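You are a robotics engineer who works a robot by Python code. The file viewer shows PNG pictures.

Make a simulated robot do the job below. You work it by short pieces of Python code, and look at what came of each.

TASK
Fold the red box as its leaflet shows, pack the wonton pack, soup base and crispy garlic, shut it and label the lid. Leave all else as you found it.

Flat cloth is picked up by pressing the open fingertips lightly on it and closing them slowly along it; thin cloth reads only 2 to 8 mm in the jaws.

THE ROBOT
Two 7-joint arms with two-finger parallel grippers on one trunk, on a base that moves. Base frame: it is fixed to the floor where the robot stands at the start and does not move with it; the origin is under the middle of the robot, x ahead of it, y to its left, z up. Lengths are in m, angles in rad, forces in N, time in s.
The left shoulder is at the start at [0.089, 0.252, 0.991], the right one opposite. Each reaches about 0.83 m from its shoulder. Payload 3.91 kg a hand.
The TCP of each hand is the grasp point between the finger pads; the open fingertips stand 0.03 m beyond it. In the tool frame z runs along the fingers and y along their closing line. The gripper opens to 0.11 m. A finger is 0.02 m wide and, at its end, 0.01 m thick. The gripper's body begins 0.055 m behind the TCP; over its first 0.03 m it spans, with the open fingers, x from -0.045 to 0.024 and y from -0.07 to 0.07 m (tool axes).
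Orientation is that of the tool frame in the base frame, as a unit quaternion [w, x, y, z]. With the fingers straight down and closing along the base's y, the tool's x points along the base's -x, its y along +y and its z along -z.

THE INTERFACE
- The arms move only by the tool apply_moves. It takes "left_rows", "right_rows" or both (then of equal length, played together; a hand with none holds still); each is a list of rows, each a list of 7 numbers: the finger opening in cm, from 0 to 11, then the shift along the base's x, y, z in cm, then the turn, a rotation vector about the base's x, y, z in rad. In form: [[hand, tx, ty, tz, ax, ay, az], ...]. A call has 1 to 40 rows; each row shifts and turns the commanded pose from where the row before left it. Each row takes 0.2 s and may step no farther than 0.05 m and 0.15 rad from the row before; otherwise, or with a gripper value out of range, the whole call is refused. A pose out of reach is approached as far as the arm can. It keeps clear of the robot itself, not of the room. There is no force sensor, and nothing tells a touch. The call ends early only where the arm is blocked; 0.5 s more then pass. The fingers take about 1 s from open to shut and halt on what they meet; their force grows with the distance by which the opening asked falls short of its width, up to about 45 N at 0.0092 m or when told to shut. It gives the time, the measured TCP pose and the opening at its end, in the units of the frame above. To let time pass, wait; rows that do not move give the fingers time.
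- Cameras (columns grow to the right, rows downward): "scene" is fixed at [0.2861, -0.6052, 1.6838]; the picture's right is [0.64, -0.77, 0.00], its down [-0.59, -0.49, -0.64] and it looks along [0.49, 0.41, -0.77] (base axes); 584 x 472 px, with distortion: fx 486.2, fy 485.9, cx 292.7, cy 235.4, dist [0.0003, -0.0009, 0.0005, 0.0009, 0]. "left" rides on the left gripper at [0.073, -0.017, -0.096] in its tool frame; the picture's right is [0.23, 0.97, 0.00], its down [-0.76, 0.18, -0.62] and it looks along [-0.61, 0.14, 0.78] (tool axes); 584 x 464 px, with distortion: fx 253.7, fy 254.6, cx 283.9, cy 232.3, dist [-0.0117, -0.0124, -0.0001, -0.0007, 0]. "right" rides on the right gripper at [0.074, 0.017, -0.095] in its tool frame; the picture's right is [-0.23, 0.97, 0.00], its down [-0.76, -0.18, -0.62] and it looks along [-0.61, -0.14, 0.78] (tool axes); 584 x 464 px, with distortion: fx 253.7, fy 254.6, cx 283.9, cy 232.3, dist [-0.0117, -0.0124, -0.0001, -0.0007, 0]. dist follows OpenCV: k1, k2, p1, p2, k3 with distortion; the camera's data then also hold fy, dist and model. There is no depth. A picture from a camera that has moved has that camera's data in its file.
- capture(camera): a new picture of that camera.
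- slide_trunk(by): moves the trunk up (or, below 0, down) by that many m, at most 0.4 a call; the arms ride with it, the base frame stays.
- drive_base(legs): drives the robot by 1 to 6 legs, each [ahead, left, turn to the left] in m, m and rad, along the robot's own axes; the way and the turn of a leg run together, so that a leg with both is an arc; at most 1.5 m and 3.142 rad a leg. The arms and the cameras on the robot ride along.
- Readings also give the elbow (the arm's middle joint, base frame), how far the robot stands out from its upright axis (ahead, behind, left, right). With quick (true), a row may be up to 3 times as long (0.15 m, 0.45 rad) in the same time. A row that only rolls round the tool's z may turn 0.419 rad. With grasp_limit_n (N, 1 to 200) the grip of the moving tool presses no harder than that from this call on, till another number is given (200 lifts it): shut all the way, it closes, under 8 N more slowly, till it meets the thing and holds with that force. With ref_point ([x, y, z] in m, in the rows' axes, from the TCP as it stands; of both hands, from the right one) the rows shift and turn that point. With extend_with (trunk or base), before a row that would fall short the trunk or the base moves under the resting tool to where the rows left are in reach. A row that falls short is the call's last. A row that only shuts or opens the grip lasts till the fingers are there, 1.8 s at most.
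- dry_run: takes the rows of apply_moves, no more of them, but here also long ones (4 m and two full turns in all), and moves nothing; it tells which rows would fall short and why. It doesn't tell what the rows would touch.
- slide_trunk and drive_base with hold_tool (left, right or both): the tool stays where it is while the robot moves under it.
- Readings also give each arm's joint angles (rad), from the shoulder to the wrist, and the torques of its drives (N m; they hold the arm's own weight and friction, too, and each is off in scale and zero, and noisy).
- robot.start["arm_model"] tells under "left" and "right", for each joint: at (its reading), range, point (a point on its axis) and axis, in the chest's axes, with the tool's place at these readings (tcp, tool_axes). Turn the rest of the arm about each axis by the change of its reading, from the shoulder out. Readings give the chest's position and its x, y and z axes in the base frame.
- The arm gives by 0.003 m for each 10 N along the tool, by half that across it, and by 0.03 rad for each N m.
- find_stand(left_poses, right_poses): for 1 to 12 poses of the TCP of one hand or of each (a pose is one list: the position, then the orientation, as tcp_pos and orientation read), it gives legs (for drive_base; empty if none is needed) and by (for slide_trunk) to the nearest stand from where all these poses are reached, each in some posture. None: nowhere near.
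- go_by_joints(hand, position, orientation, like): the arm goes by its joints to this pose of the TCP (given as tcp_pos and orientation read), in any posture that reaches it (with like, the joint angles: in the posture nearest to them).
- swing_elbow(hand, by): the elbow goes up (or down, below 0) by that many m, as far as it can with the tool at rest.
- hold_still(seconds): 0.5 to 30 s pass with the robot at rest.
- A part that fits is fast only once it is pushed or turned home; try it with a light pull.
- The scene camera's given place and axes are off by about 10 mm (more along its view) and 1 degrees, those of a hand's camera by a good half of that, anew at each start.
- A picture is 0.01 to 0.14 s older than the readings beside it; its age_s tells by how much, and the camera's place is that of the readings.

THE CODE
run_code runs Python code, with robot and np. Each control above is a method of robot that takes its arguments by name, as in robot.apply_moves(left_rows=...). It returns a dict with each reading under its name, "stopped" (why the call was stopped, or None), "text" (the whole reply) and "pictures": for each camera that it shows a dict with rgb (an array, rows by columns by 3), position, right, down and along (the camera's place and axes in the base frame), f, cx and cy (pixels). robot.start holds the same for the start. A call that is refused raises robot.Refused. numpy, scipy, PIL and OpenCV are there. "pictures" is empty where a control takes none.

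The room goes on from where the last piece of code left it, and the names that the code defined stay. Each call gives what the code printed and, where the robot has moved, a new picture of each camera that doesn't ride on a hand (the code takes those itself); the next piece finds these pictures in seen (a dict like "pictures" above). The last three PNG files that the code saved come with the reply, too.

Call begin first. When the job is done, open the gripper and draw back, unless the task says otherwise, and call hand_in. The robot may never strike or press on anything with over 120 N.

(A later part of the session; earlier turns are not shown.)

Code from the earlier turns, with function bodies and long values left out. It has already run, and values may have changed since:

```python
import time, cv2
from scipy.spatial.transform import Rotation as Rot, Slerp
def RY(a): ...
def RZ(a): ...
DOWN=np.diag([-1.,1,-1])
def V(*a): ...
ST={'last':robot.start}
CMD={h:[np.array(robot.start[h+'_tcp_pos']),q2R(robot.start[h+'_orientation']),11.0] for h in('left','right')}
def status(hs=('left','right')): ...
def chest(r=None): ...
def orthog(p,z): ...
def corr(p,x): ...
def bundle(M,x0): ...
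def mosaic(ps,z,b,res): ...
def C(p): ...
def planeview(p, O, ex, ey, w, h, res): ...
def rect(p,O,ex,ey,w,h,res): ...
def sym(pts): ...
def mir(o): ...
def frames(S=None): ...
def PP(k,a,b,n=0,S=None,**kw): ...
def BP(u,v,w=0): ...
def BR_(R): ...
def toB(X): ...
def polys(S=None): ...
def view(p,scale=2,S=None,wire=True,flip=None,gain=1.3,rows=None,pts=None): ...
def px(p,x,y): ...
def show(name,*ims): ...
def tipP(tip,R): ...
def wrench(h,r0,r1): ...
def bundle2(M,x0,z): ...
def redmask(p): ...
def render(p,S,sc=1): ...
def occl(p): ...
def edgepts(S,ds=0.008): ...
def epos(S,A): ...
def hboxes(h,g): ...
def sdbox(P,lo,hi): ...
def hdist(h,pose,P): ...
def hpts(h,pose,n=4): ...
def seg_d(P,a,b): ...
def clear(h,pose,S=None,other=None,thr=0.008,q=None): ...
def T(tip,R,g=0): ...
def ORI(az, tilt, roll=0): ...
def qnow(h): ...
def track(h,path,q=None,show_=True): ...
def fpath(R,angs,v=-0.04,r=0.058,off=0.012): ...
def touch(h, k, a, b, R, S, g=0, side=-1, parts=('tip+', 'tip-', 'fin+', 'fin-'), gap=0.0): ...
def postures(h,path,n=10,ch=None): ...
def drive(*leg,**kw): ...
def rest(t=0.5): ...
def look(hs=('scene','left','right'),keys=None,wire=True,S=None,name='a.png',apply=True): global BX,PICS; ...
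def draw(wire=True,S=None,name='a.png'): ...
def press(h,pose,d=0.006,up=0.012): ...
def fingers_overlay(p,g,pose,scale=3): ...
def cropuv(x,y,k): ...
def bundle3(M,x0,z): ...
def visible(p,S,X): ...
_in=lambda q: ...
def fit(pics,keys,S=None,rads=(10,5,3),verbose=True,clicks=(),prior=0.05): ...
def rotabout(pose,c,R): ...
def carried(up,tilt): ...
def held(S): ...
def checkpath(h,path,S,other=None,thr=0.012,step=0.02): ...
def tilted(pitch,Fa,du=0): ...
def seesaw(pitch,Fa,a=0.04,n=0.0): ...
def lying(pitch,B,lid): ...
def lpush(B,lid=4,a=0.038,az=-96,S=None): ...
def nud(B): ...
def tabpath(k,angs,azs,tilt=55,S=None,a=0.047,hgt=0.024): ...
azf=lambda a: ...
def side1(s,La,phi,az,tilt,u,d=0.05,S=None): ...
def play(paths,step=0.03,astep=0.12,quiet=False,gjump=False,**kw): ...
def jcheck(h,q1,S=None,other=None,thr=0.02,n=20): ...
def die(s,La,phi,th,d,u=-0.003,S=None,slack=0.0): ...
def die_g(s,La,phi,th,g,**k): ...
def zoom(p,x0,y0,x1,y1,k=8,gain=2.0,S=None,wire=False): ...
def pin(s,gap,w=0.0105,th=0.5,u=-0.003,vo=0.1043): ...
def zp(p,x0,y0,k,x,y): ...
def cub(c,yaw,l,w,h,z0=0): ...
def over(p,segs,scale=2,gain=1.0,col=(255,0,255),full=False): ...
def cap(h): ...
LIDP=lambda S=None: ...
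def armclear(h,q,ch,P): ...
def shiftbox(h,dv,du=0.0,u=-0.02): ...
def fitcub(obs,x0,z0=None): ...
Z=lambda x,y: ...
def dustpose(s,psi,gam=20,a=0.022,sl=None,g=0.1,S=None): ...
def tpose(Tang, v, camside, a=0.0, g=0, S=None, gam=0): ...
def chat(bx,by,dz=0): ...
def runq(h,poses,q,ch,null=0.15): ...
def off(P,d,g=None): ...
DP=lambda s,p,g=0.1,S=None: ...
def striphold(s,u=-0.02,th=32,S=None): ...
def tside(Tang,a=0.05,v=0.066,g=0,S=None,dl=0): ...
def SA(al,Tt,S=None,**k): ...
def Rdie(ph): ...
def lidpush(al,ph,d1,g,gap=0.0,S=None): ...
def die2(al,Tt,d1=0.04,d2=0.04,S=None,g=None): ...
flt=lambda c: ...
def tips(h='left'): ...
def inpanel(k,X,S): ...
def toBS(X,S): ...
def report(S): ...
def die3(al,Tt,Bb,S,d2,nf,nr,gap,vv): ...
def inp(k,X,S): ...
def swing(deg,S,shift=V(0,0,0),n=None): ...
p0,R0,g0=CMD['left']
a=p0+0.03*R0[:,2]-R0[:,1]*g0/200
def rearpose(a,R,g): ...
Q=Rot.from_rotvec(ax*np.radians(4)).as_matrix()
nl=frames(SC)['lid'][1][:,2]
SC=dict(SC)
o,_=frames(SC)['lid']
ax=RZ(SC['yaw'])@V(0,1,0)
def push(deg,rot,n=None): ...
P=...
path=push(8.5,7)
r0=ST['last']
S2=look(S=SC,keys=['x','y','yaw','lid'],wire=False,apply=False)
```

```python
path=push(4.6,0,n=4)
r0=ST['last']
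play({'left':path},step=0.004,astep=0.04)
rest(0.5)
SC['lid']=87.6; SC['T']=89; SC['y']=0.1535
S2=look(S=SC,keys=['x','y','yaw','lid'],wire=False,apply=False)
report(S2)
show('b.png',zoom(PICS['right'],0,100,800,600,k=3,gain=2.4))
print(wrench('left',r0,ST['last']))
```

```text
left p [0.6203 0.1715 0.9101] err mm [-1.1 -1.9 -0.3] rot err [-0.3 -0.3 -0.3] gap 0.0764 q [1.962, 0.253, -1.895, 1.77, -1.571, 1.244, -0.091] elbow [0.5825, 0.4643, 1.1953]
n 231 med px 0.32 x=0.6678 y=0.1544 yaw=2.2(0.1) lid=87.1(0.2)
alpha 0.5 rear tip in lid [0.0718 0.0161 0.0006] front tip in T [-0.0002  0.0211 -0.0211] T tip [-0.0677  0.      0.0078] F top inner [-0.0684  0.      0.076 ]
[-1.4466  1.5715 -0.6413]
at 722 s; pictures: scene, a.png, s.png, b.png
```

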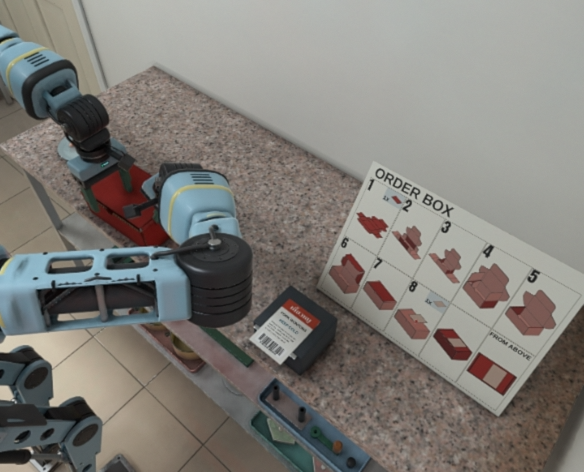

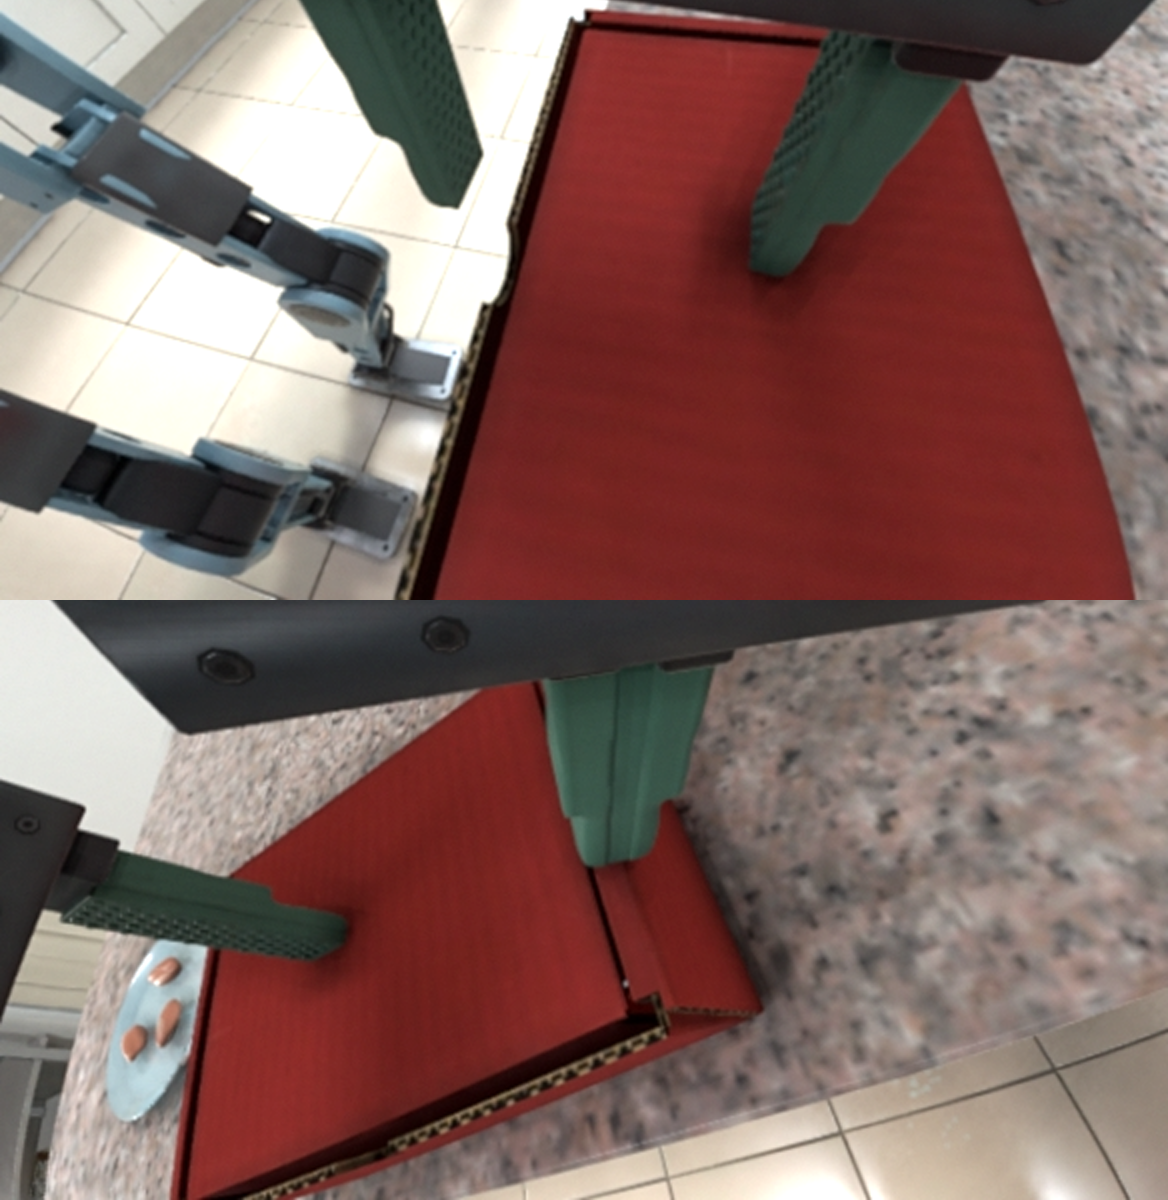

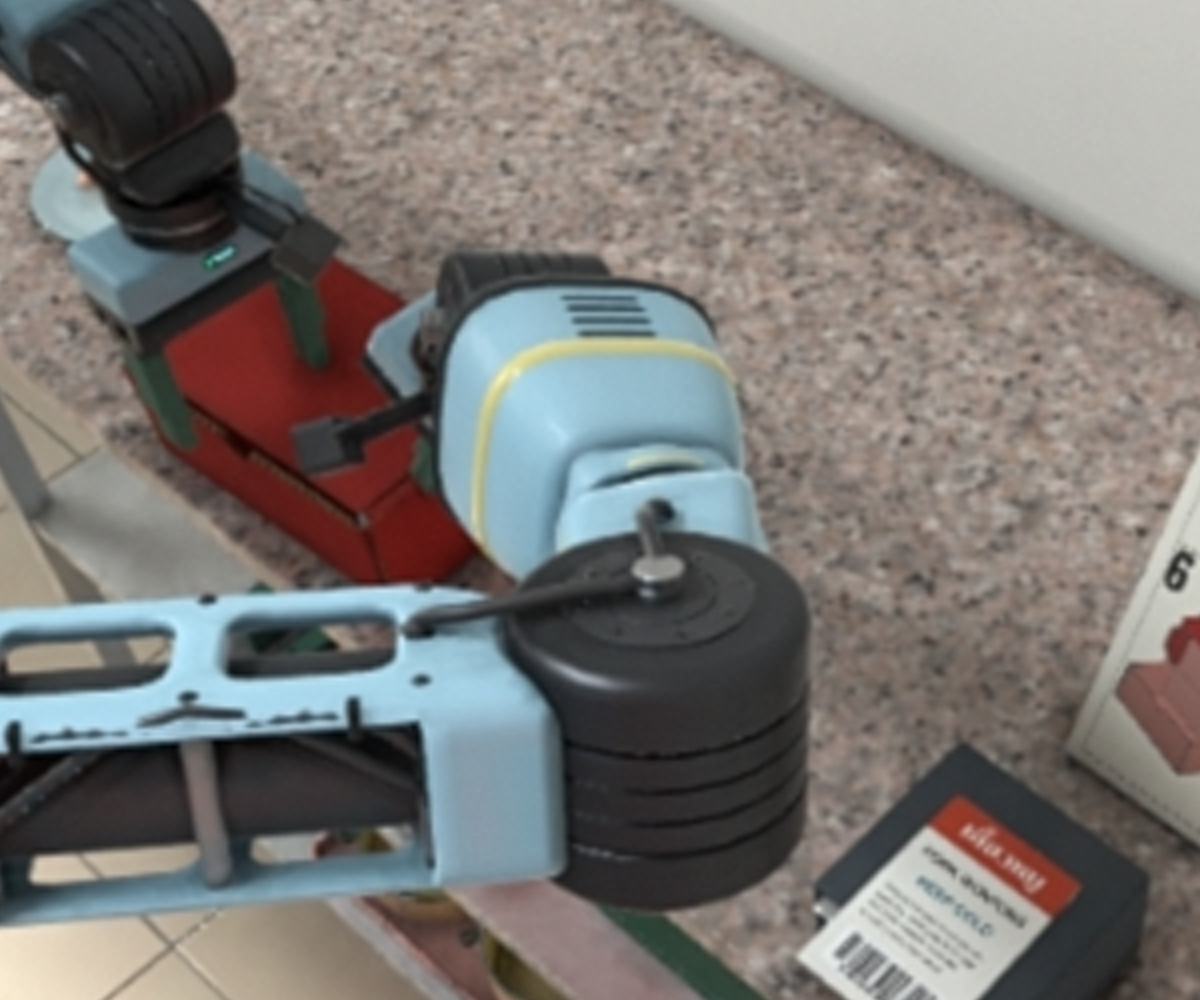

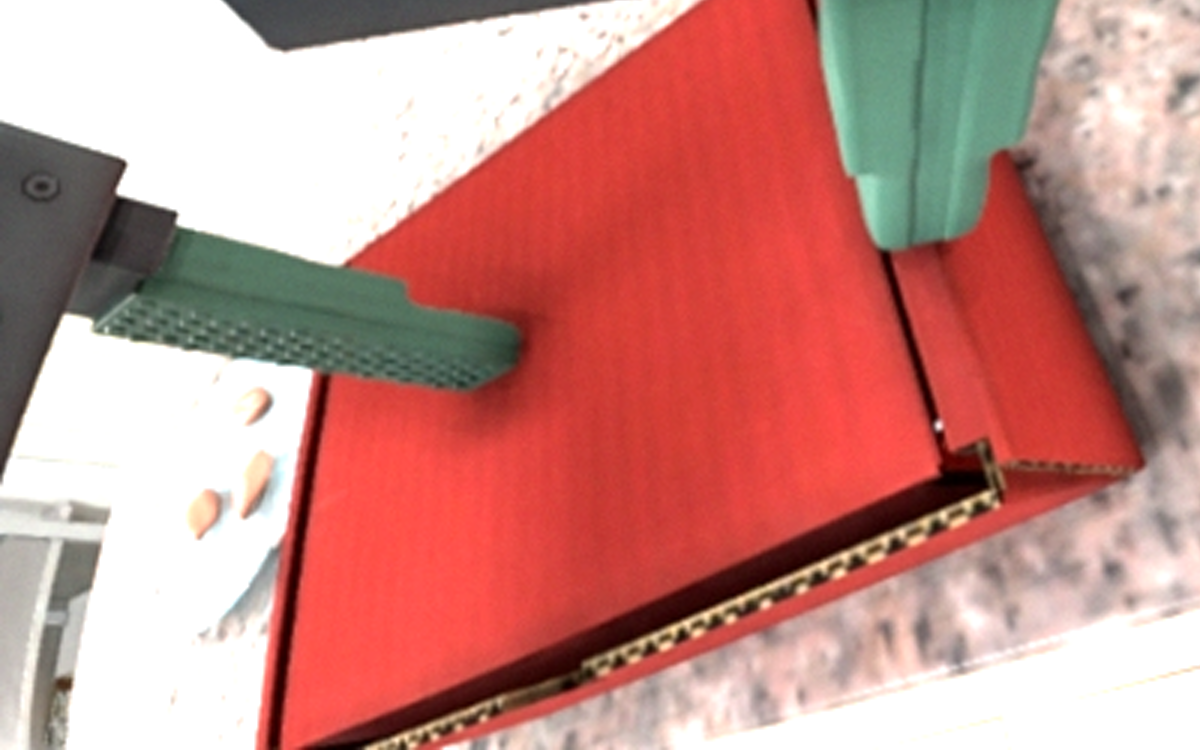

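```python
path=push(2.0,0,n=2)
r0=ST['last']
play({'left':path},step=0.004,astep=0.04)
rest(1.0)
S2=look(S=dict(SC,lid=89),keys=['x','y','yaw','lid'],wire=False,apply=False)
report(S2)
im1=zoom(PICS['right'],100,100,800,600,k=3,gain=2.0)
print(wrench('left',r0,ST['last']))
p0,R0,g=CMD['left']
play({'left':[(p0+V(0,0,0.012),R0,g)]},step=0.003)
rest(1.5)
S3=look(S=dict(SC,lid=87),keys=['x','y','yaw','lid'],wire=False,apply=False)
report(S3)
show('b.png',im1,zoom(PICS['right'],100,100,800,600,k=3,gain=2.0))
```

```text
left p [0.6216 0.1721 0.9085] err mm [ 0.1 -1.3  0.6] rot err [-0.4 -0.3 -0.3] gap 0.0763 q [1.958, 0.253, -1.897, 1.768, -1.576, 1.241, -0.093] elbow [0.5813, 0.4637, 1.1954]
n 229 med px 0.33 x=0.6678 y=0.1544 yaw=2.2(0.1) lid=93.2(0.7)
alpha -5.6 rear tip in lid [ 0.0703  0.0165 -0.0053] front tip in T [-0.0143  0.0217 -0.0191] T tip [-0.0595  0.     -0.0057] F top inner [-0.0684  0.      0.076 ]
[ 1.5317  0.7517 -1.5982]
left p [0.622  0.1725 0.9205] err mm [ 0.5 -0.9  0.6] rot err [-0.4 -0.1 -0.3] gap 0.0763 q [1.976, 0.26, -1.881, 1.777, -1.553, 1.258, -0.094] elbow [0.5822, 0.467, 1.2009]
n 196 med px 0.59 x=0.6671 y=0.1542 yaw=2.6(0.2) lid=83.5(1.6)
alpha 4.1 rear tip in lid [ 0.0699  0.0171 -0.0052] front tip in T [-0.0016  0.0227 -0.0189] T tip [-0.0718  0.      0.016 ] F top inner [-0.0684  0.      0.076 ]
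at 727 s; pictures: scene, a.png, s.png, b.png
```

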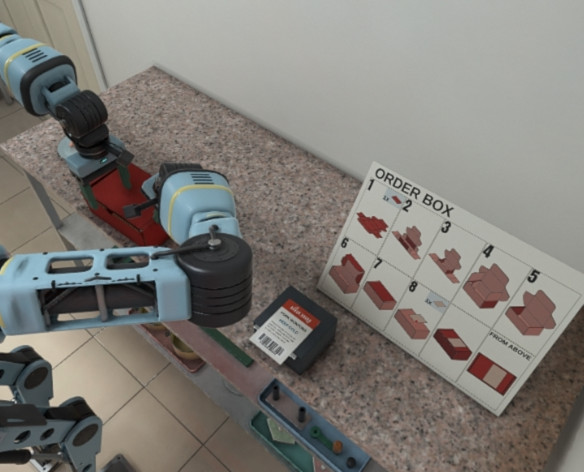

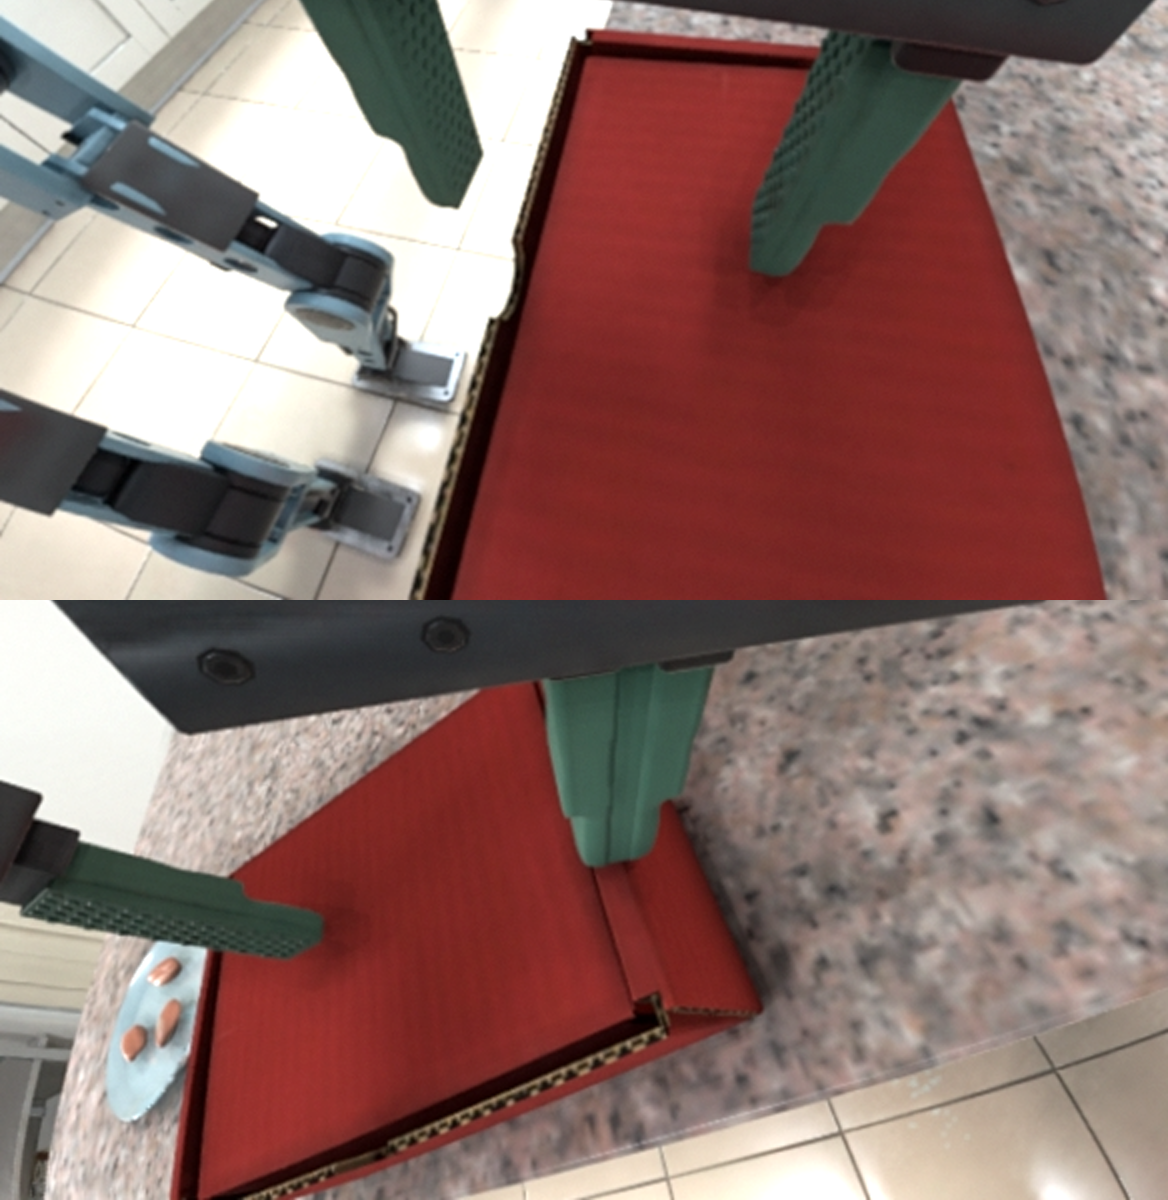

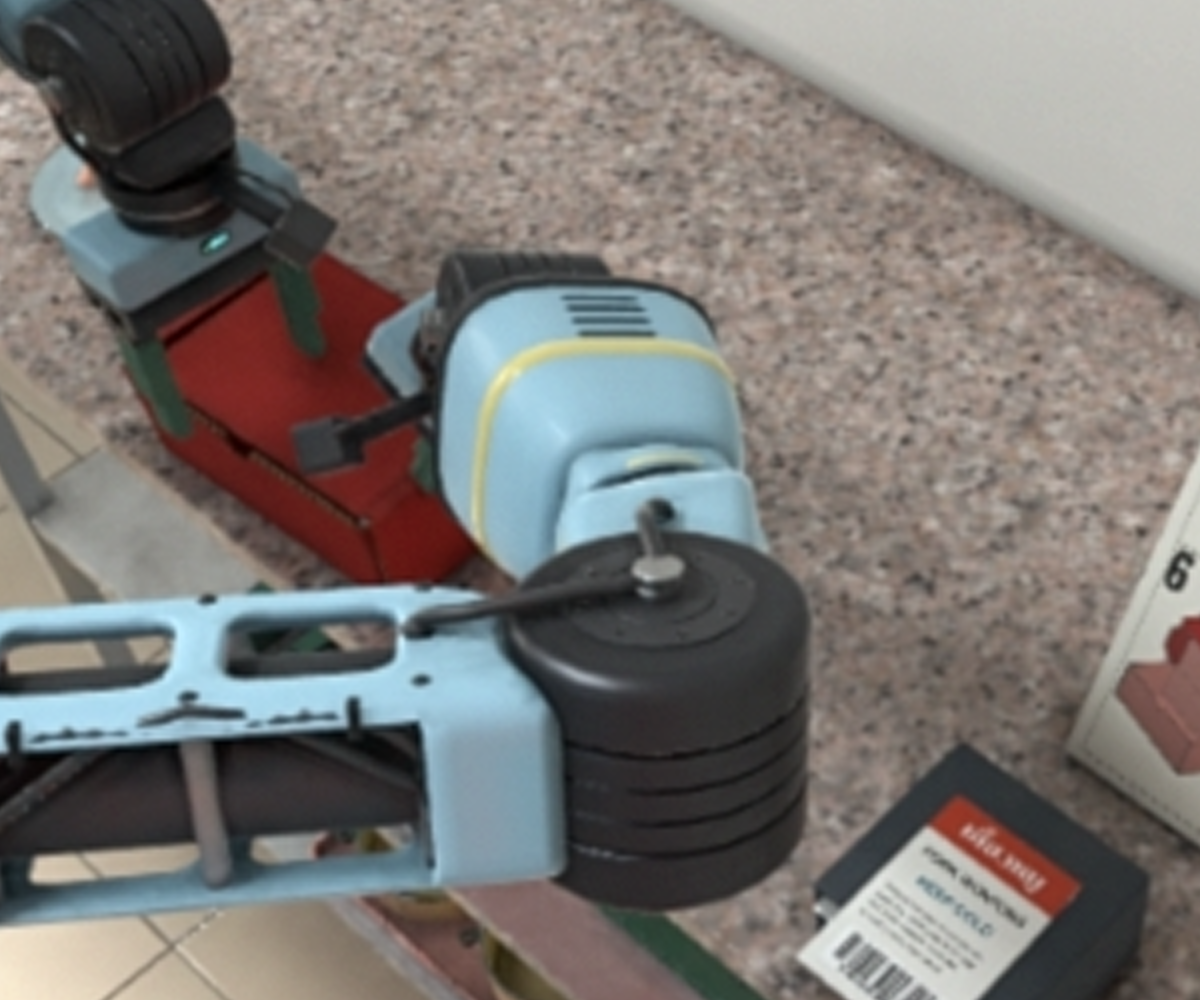

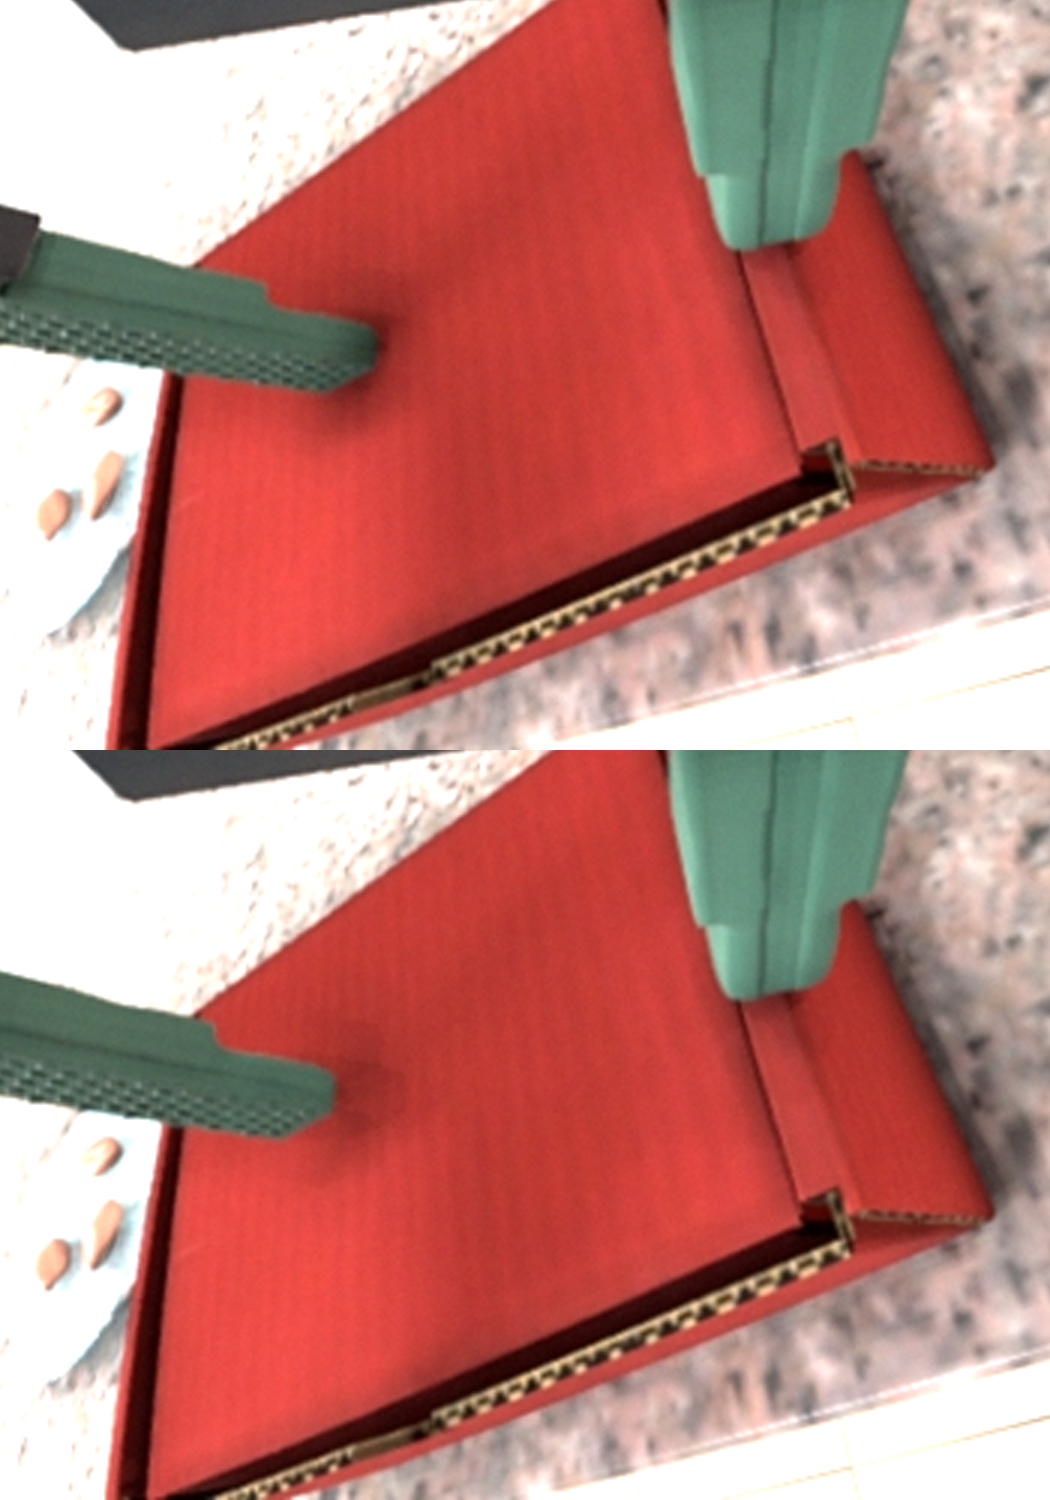

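```python
SC['lid']=89; SC['T']=88; SC['y']=0.154; BX=dict(SC)
pr,Rr,gr=CMD['right']; pl,Rl,gl=CMD['left']
play({'right':[(pr+V(0,-0.004,0.012),Rr,gr)]},step=0.003)
play({'right':[(pr+V(0,-0.02,0.05),Rr,gr)],'left':[(pl+V(0,0.02,0.07),Rl,gl)]},step=0.02)
S1=look(S=SC,wire=False)
i1=zoom(PICS['right'],100,100,1000,800,k=2,gain=1.5)
robot.hold_still(seconds=10)
S1=look(S=SC,keys=['x','y','yaw'],wire=True,apply=False)
i2=zoom(PICS['right'],100,100,1000,800,k=2,gain=1.5)
show('b.png',i1,i2)
```

```text
right p [0.6491 0.0294 0.9106] err mm [ 0.1  2.1 -0.3] rot err [-0.1  0.3  0.2] gap 0.0 q [1.834, 0.829, -1.831, 1.92, -1.431, 0.798, -2.161] elbow [0.4932, -0.3201, 1.1652]
right p [0.6495 0.0125 0.949 ] err mm [0.5 1.2 0.1] rot err [-0.1  0.3  0.2] gap 0.0 q [1.909, 0.892, -1.808, 1.963, -1.356, 0.864, -2.185] elbow [0.4828, -0.3367, 1.1821]
left p [0.6203 0.19   0.9908] err mm [-1.2 -3.4  0.9] rot err [-0.3 -0.1 -0.3] gap 0.0763 q [2.087, 0.342, -1.792, 1.857, -1.44, 1.36, -0.112] elbow [0.5732, 0.494, 1.2384]
n 405 med px 0.29 x=0.6674 y=0.1557 yaw=2.2(0.1)
at 742 s; pictures: scene, a.png, s.png, b.png
```

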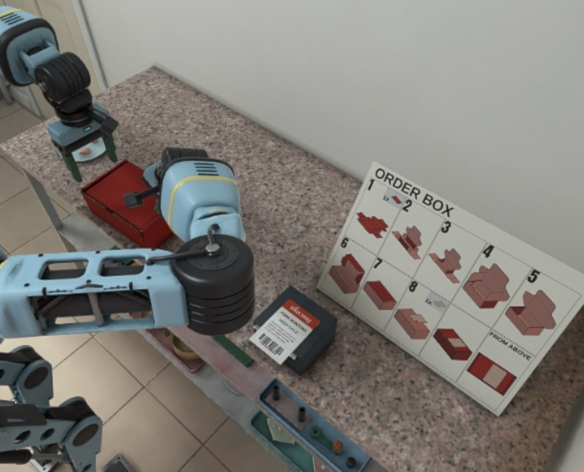

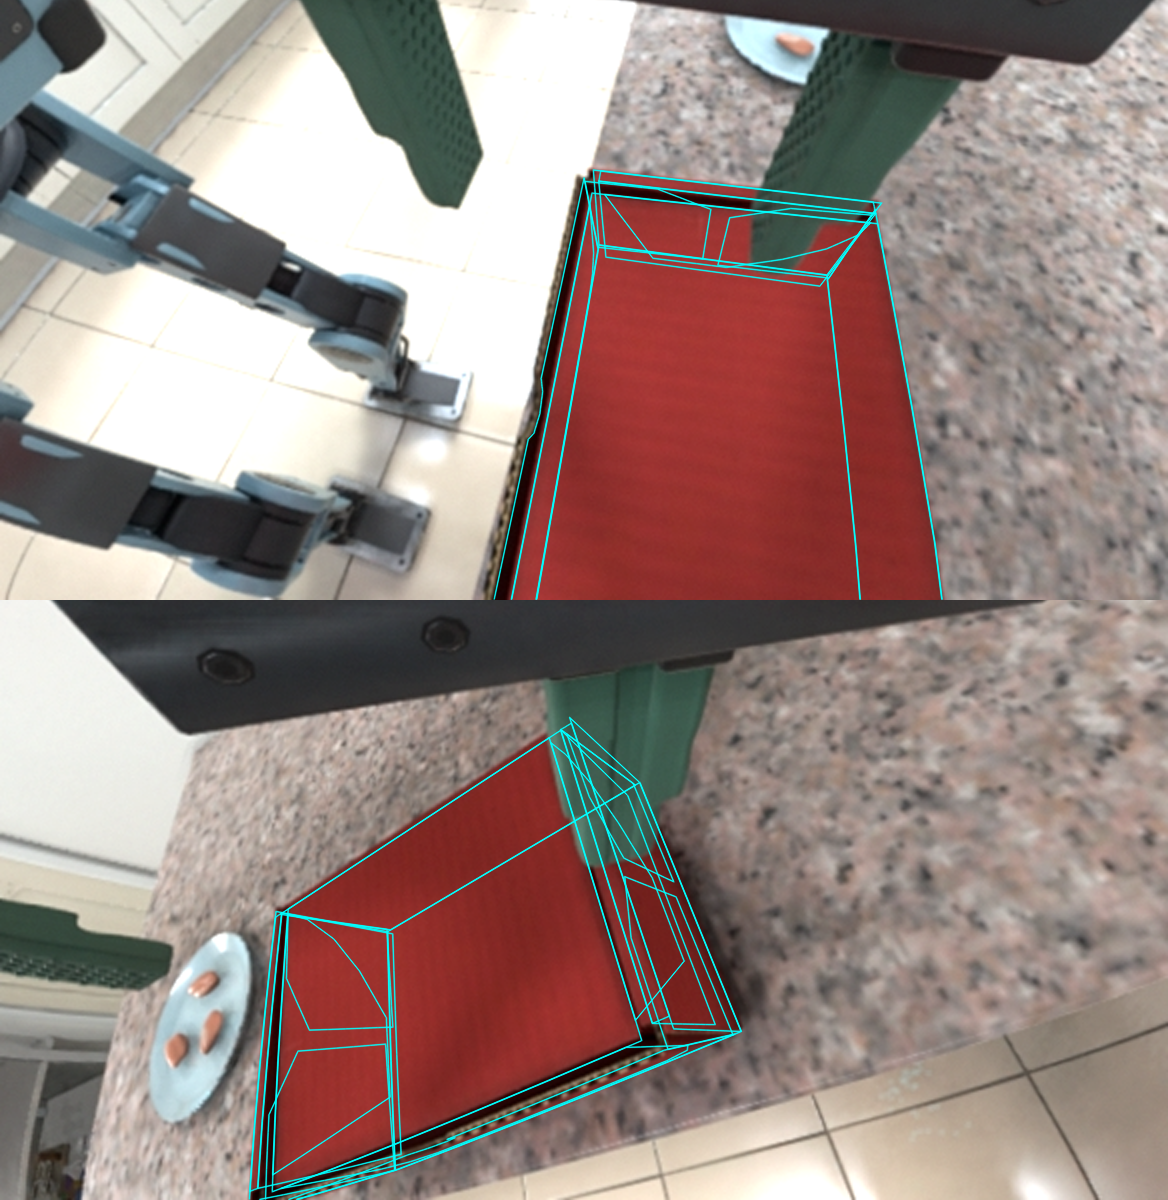

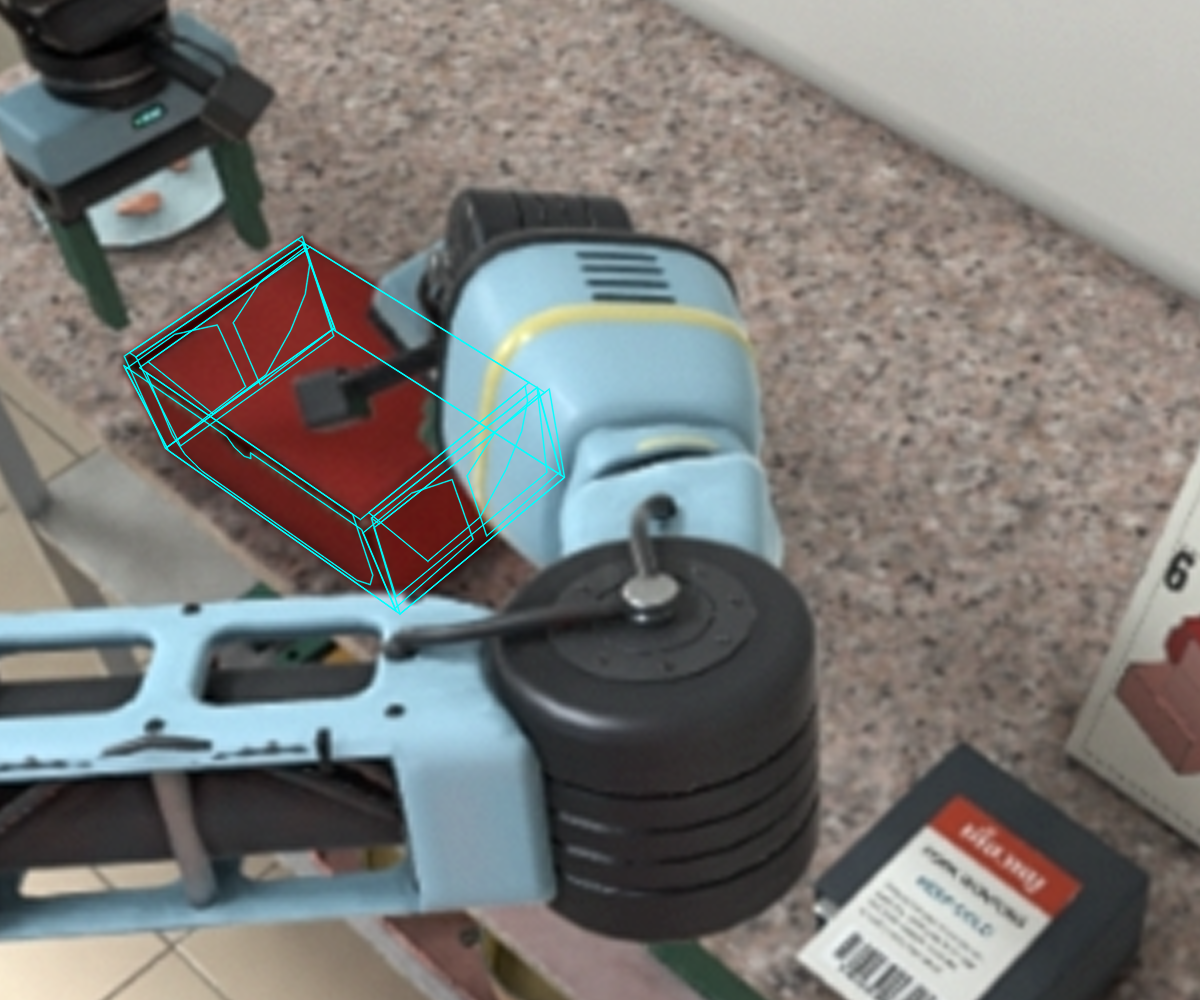

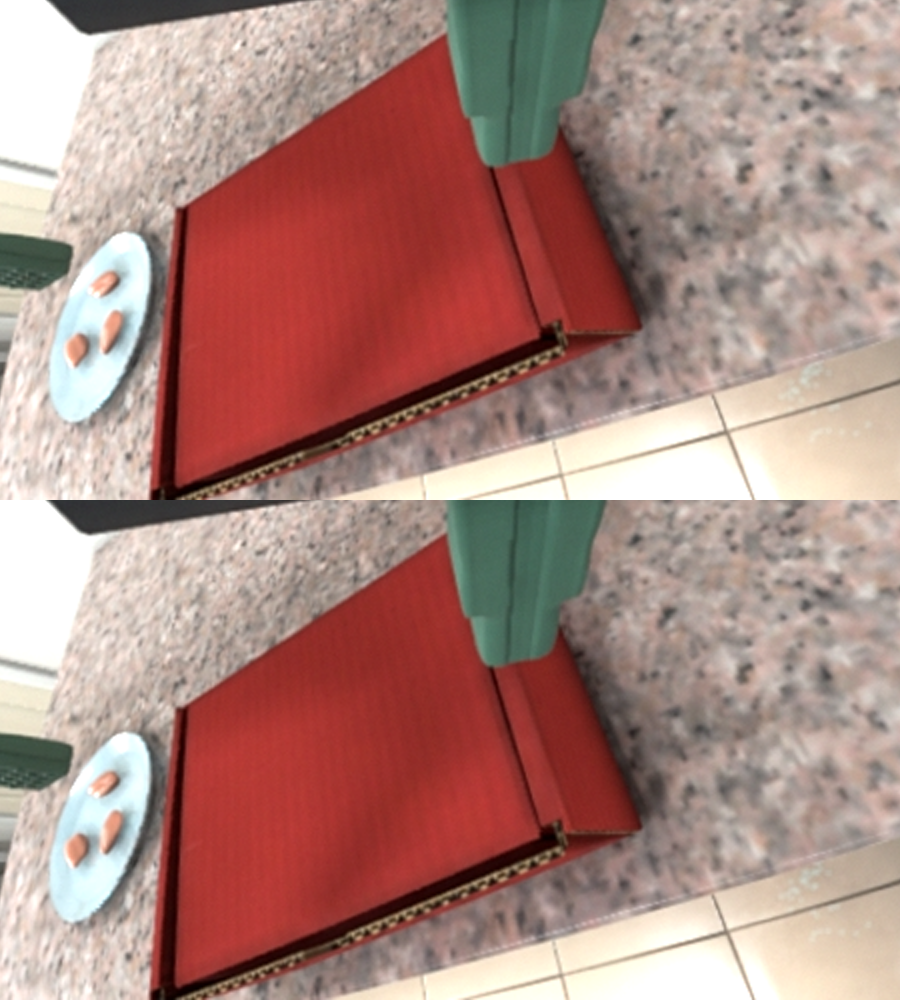

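```python
BX=dict(S1)
play({'right':[(V(0.58,-0.12,1.04),DOWN,6.0)],'left':[(V(0.60,0.38,1.05),Rdie(0),6.0)]},step=0.03)
drive(0,-0.27,0)
status(); print(chest())
pr=cap('right'); show('a.png',over(pr,[],2,1.0,full=True))
```

```text
right p [ 0.5809 -0.117   1.0398] err mm [ 0.9  3.  -0.2] rot err [ 0.   0.5 -0.2] gap 0.0598 q [2.281, 1.098, -1.864, 2.238, -1.419, 1.499, -2.032] elbow [0.4146, -0.381, 1.2479]
left p [0.599  0.3783 1.0486] err mm [-1.  -1.7 -1.4] rot err [-0.6 -0.3 -0.4] gap 0.0606 q [2.236, 0.932, -1.789, 2.176, -1.401, 1.484, -0.319] elbow [0.4655, 0.6589, 1.2562]
None [0.2007, -0.1099, 0.003] [0.2324, -0.1151, 1.2022]
left p [0.5983 0.107  1.0487] err mm [0. 0. 0.] rot err [0. 0. 0.] gap 0.0606 q [2.236, 0.932, -1.791, 2.178, -1.401, 1.484, -0.318] elbow [0.46, 0.3852, 1.2576]
right p [ 0.5814 -0.3893  1.0386] err mm [0. 0. 0.] rot err [0. 0. 0.] gap 0.0598 q [2.281, 1.096, -1.864, 2.236, -1.421, 1.497, -2.03] elbow [0.4157, -0.6481, 1.2483]
(array([ 0.2324, -0.1151,  1.2022]), array([[ 0.9384,  0.0024,  0.3456],
       [-0.0019,  1.    , -0.002 ],
       [-0.3456,  0.0012,  0.9384]]))
at 747 s; pictures: scene, a.png
```

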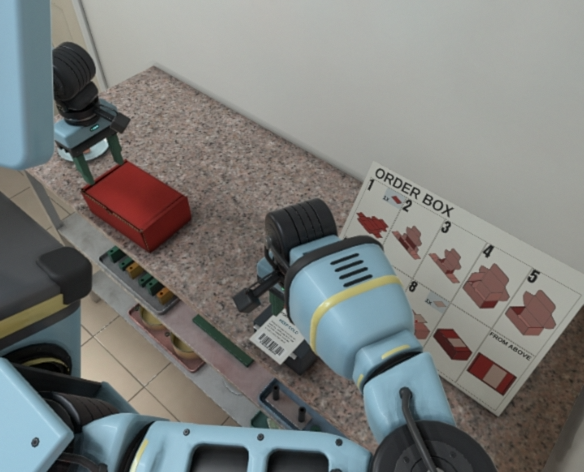

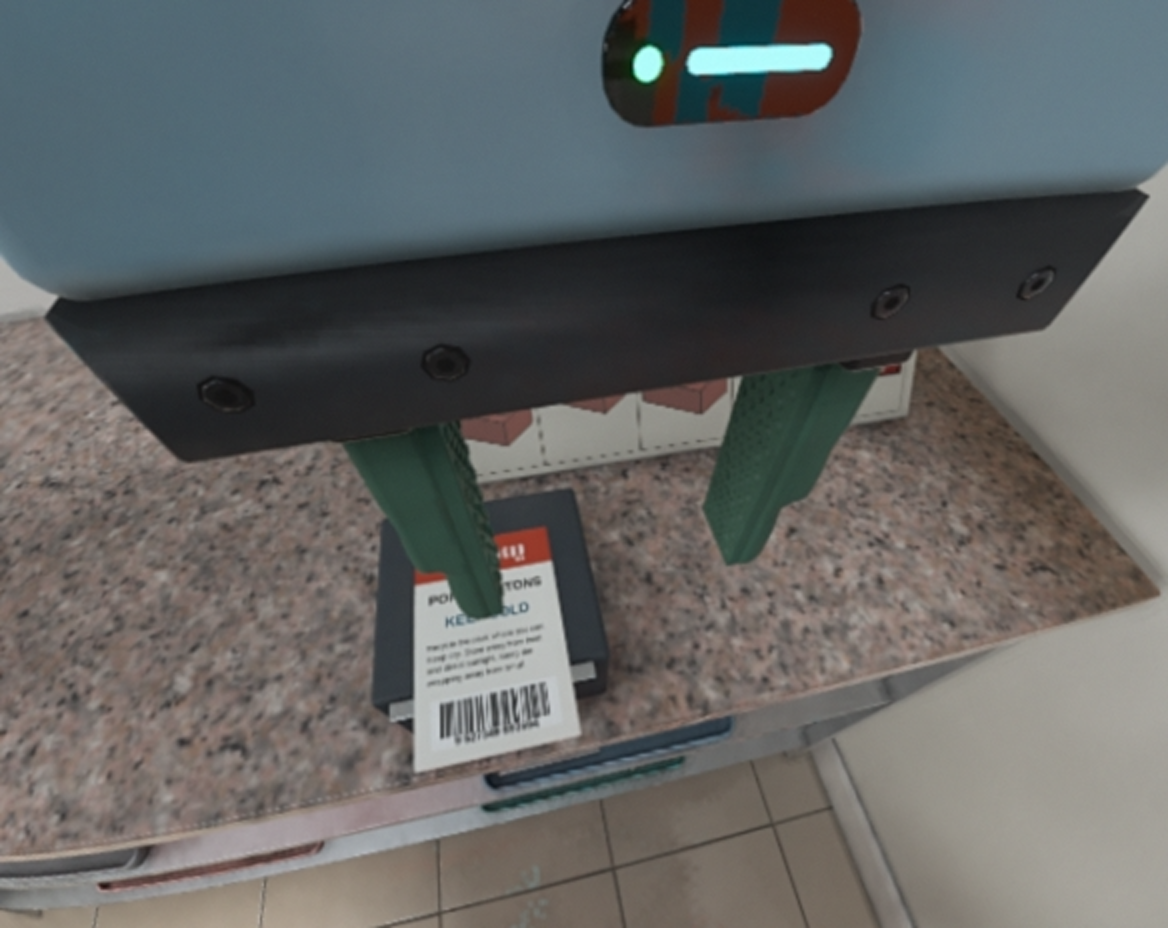

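```python
Rv=RY(-35)@DOWN
print(Rv)
ok=play({'right':[(V(0.64,-0.52,1.03),RY(-20)@DOWN,11),(V(0.745,-0.60,0.975),Rv,11)]},step=0.03)
rest(0.5)
pL1=cap('right'); im=over(pL1,[],3,1.2,full=True); show('a.png',im[500:,200:1700])
```

```text
[[-0.8192  0.      0.5736]
 [ 0.      1.      0.    ]
 [-0.5736  0.     -0.8192]]
right p [ 0.7437 -0.5965  0.9754] err mm [-1.3  3.5  0.4] rot err [-0.1  0.1 -0.1] gap 0.1101 q [2.049, 1.356, -1.92, 1.758, -1.899, 0.803, -2.588] elbow [0.3454, -0.6835, 1.1999]
at 750 s; pictures: scene, a.png
```

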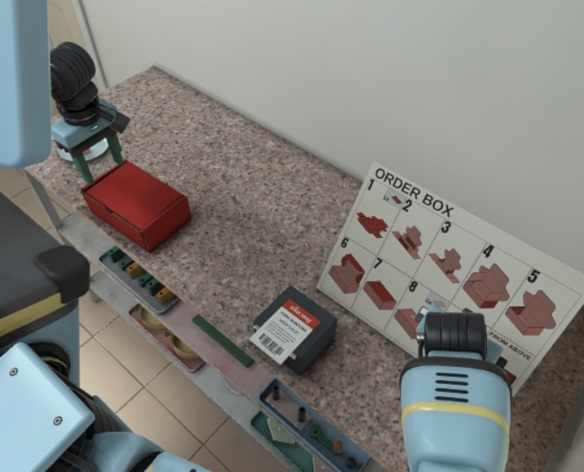

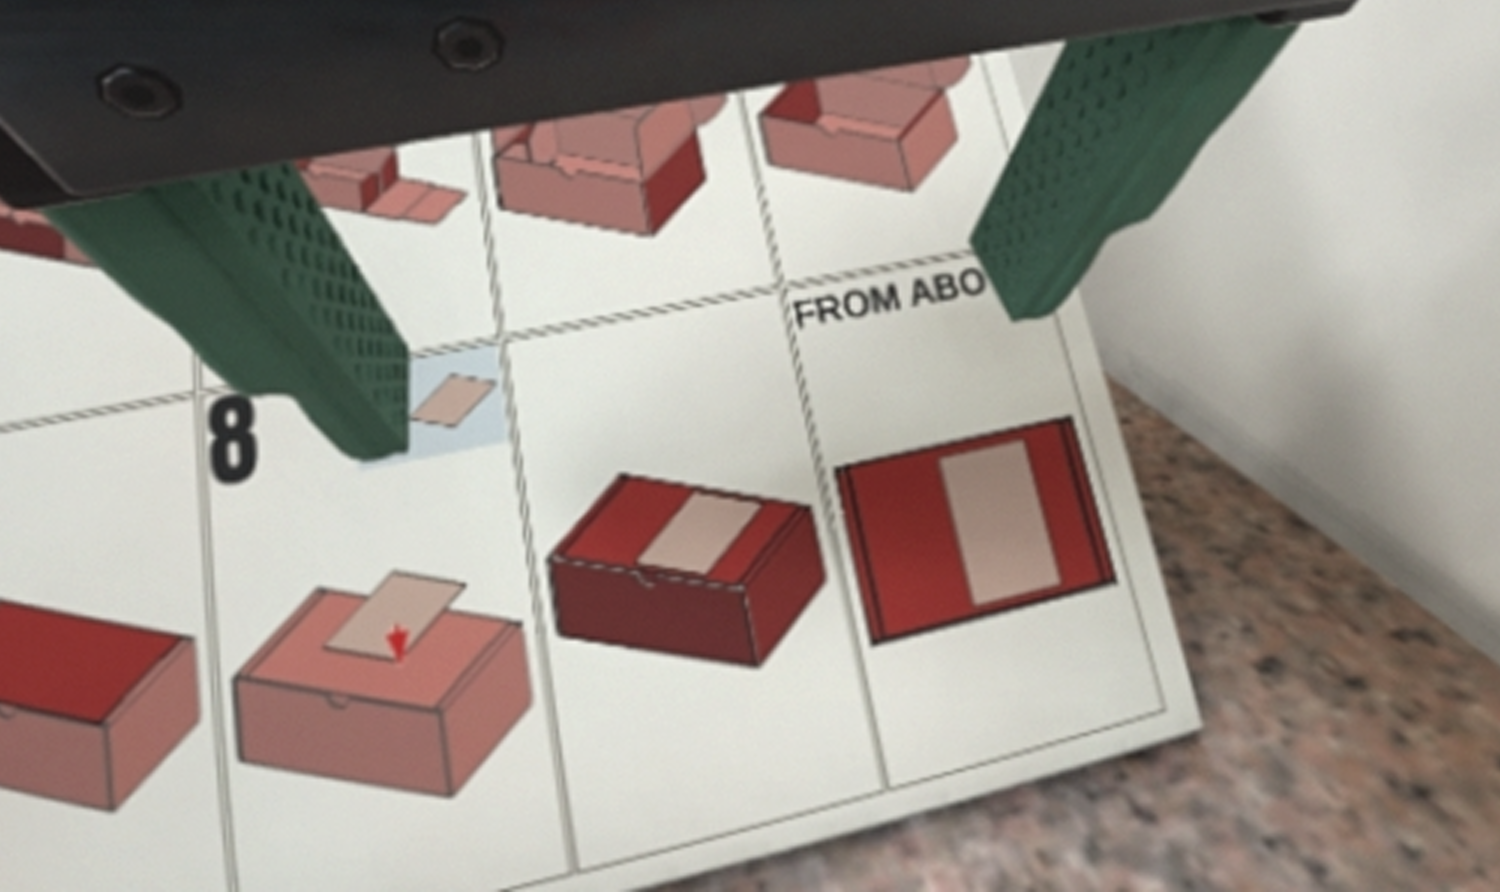

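```python
ok=play({'right':[(V(0.765,-0.645,0.935),RY(-40)@DOWN,11)]},step=0.02)
rest(0.5)
pL2=cap('right'); im2=over(pL2,[],3,1.2,full=True); show('a.png',im2[500:,200:1700])
src=np.float32([(836,468),(1071,417),(1116,581),(872,645)])+np.float32([200,500])
W,Hh=206,132; k=5
dst=np.float32([(0,0),(W,0),(W,Hh),(0,Hh)])*k+50
Hm=cv2.getPerspectiveTransform(src,dst)
show('b.png',cv2.warpPerspective(im,Hm,(W*k+100,Hh*k+100),flags=cv2.INTER_CUBIC))
L=cv2.perspectiveTransform((np.float32([(940,459),(1023,440),(1060,582),(974,605)])+np.float32([200,500]))[None],Hm)[0]
print((L-50)/k)
P=polys(BX); 
for k_ in ['base','lid','L','R','F','B']:
    if k_ in P: 
        Q=np.array([toBS(x,BX) for x in P[k_]]); print(k_,Q.min(0),Q.max(0))
print(P.keys())
```

```text
right p [ 0.7637 -0.6434  0.9353] err mm [-1.3  1.6  0.3] rot err [-0.   0.1  0.1] gap 0.1101 q [1.934, 1.328, -1.939, 1.569, -1.859, 0.553, -2.71] elbow [0.3548, -0.6794, 1.1868]
[[ 85.5676  10.3989]
 [159.1275   9.8483]
 [159.3355 122.2864]
 [ 85.4789 122.8057]]
base [-0.0656 -0.103   0.    ] [0.0656 0.103  0.    ]
lid [-0.0646 -0.093   0.0744] [0.0624 0.093  0.0775]
L [-0.0656  0.103   0.    ] [0.0656 0.1037 0.078 ]
R [-0.0656 -0.106   0.    ] [ 0.0656 -0.103   0.0779]
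F [-0.0696 -0.1     0.    ] [-0.0656  0.1     0.0759]
B [ 0.0624 -0.1     0.    ] [0.0656 0.1    0.0775]
dict_keys(['base', 'F', 'B', 'FL', 'FR', 'BL', 'BR', 'lid', 'DL', 'DR', 'T', 'L', 'R', 'Ls', 'Rs', 'Li', 'Ri'])
at 751 s; pictures: scene, a.png, b.png
```

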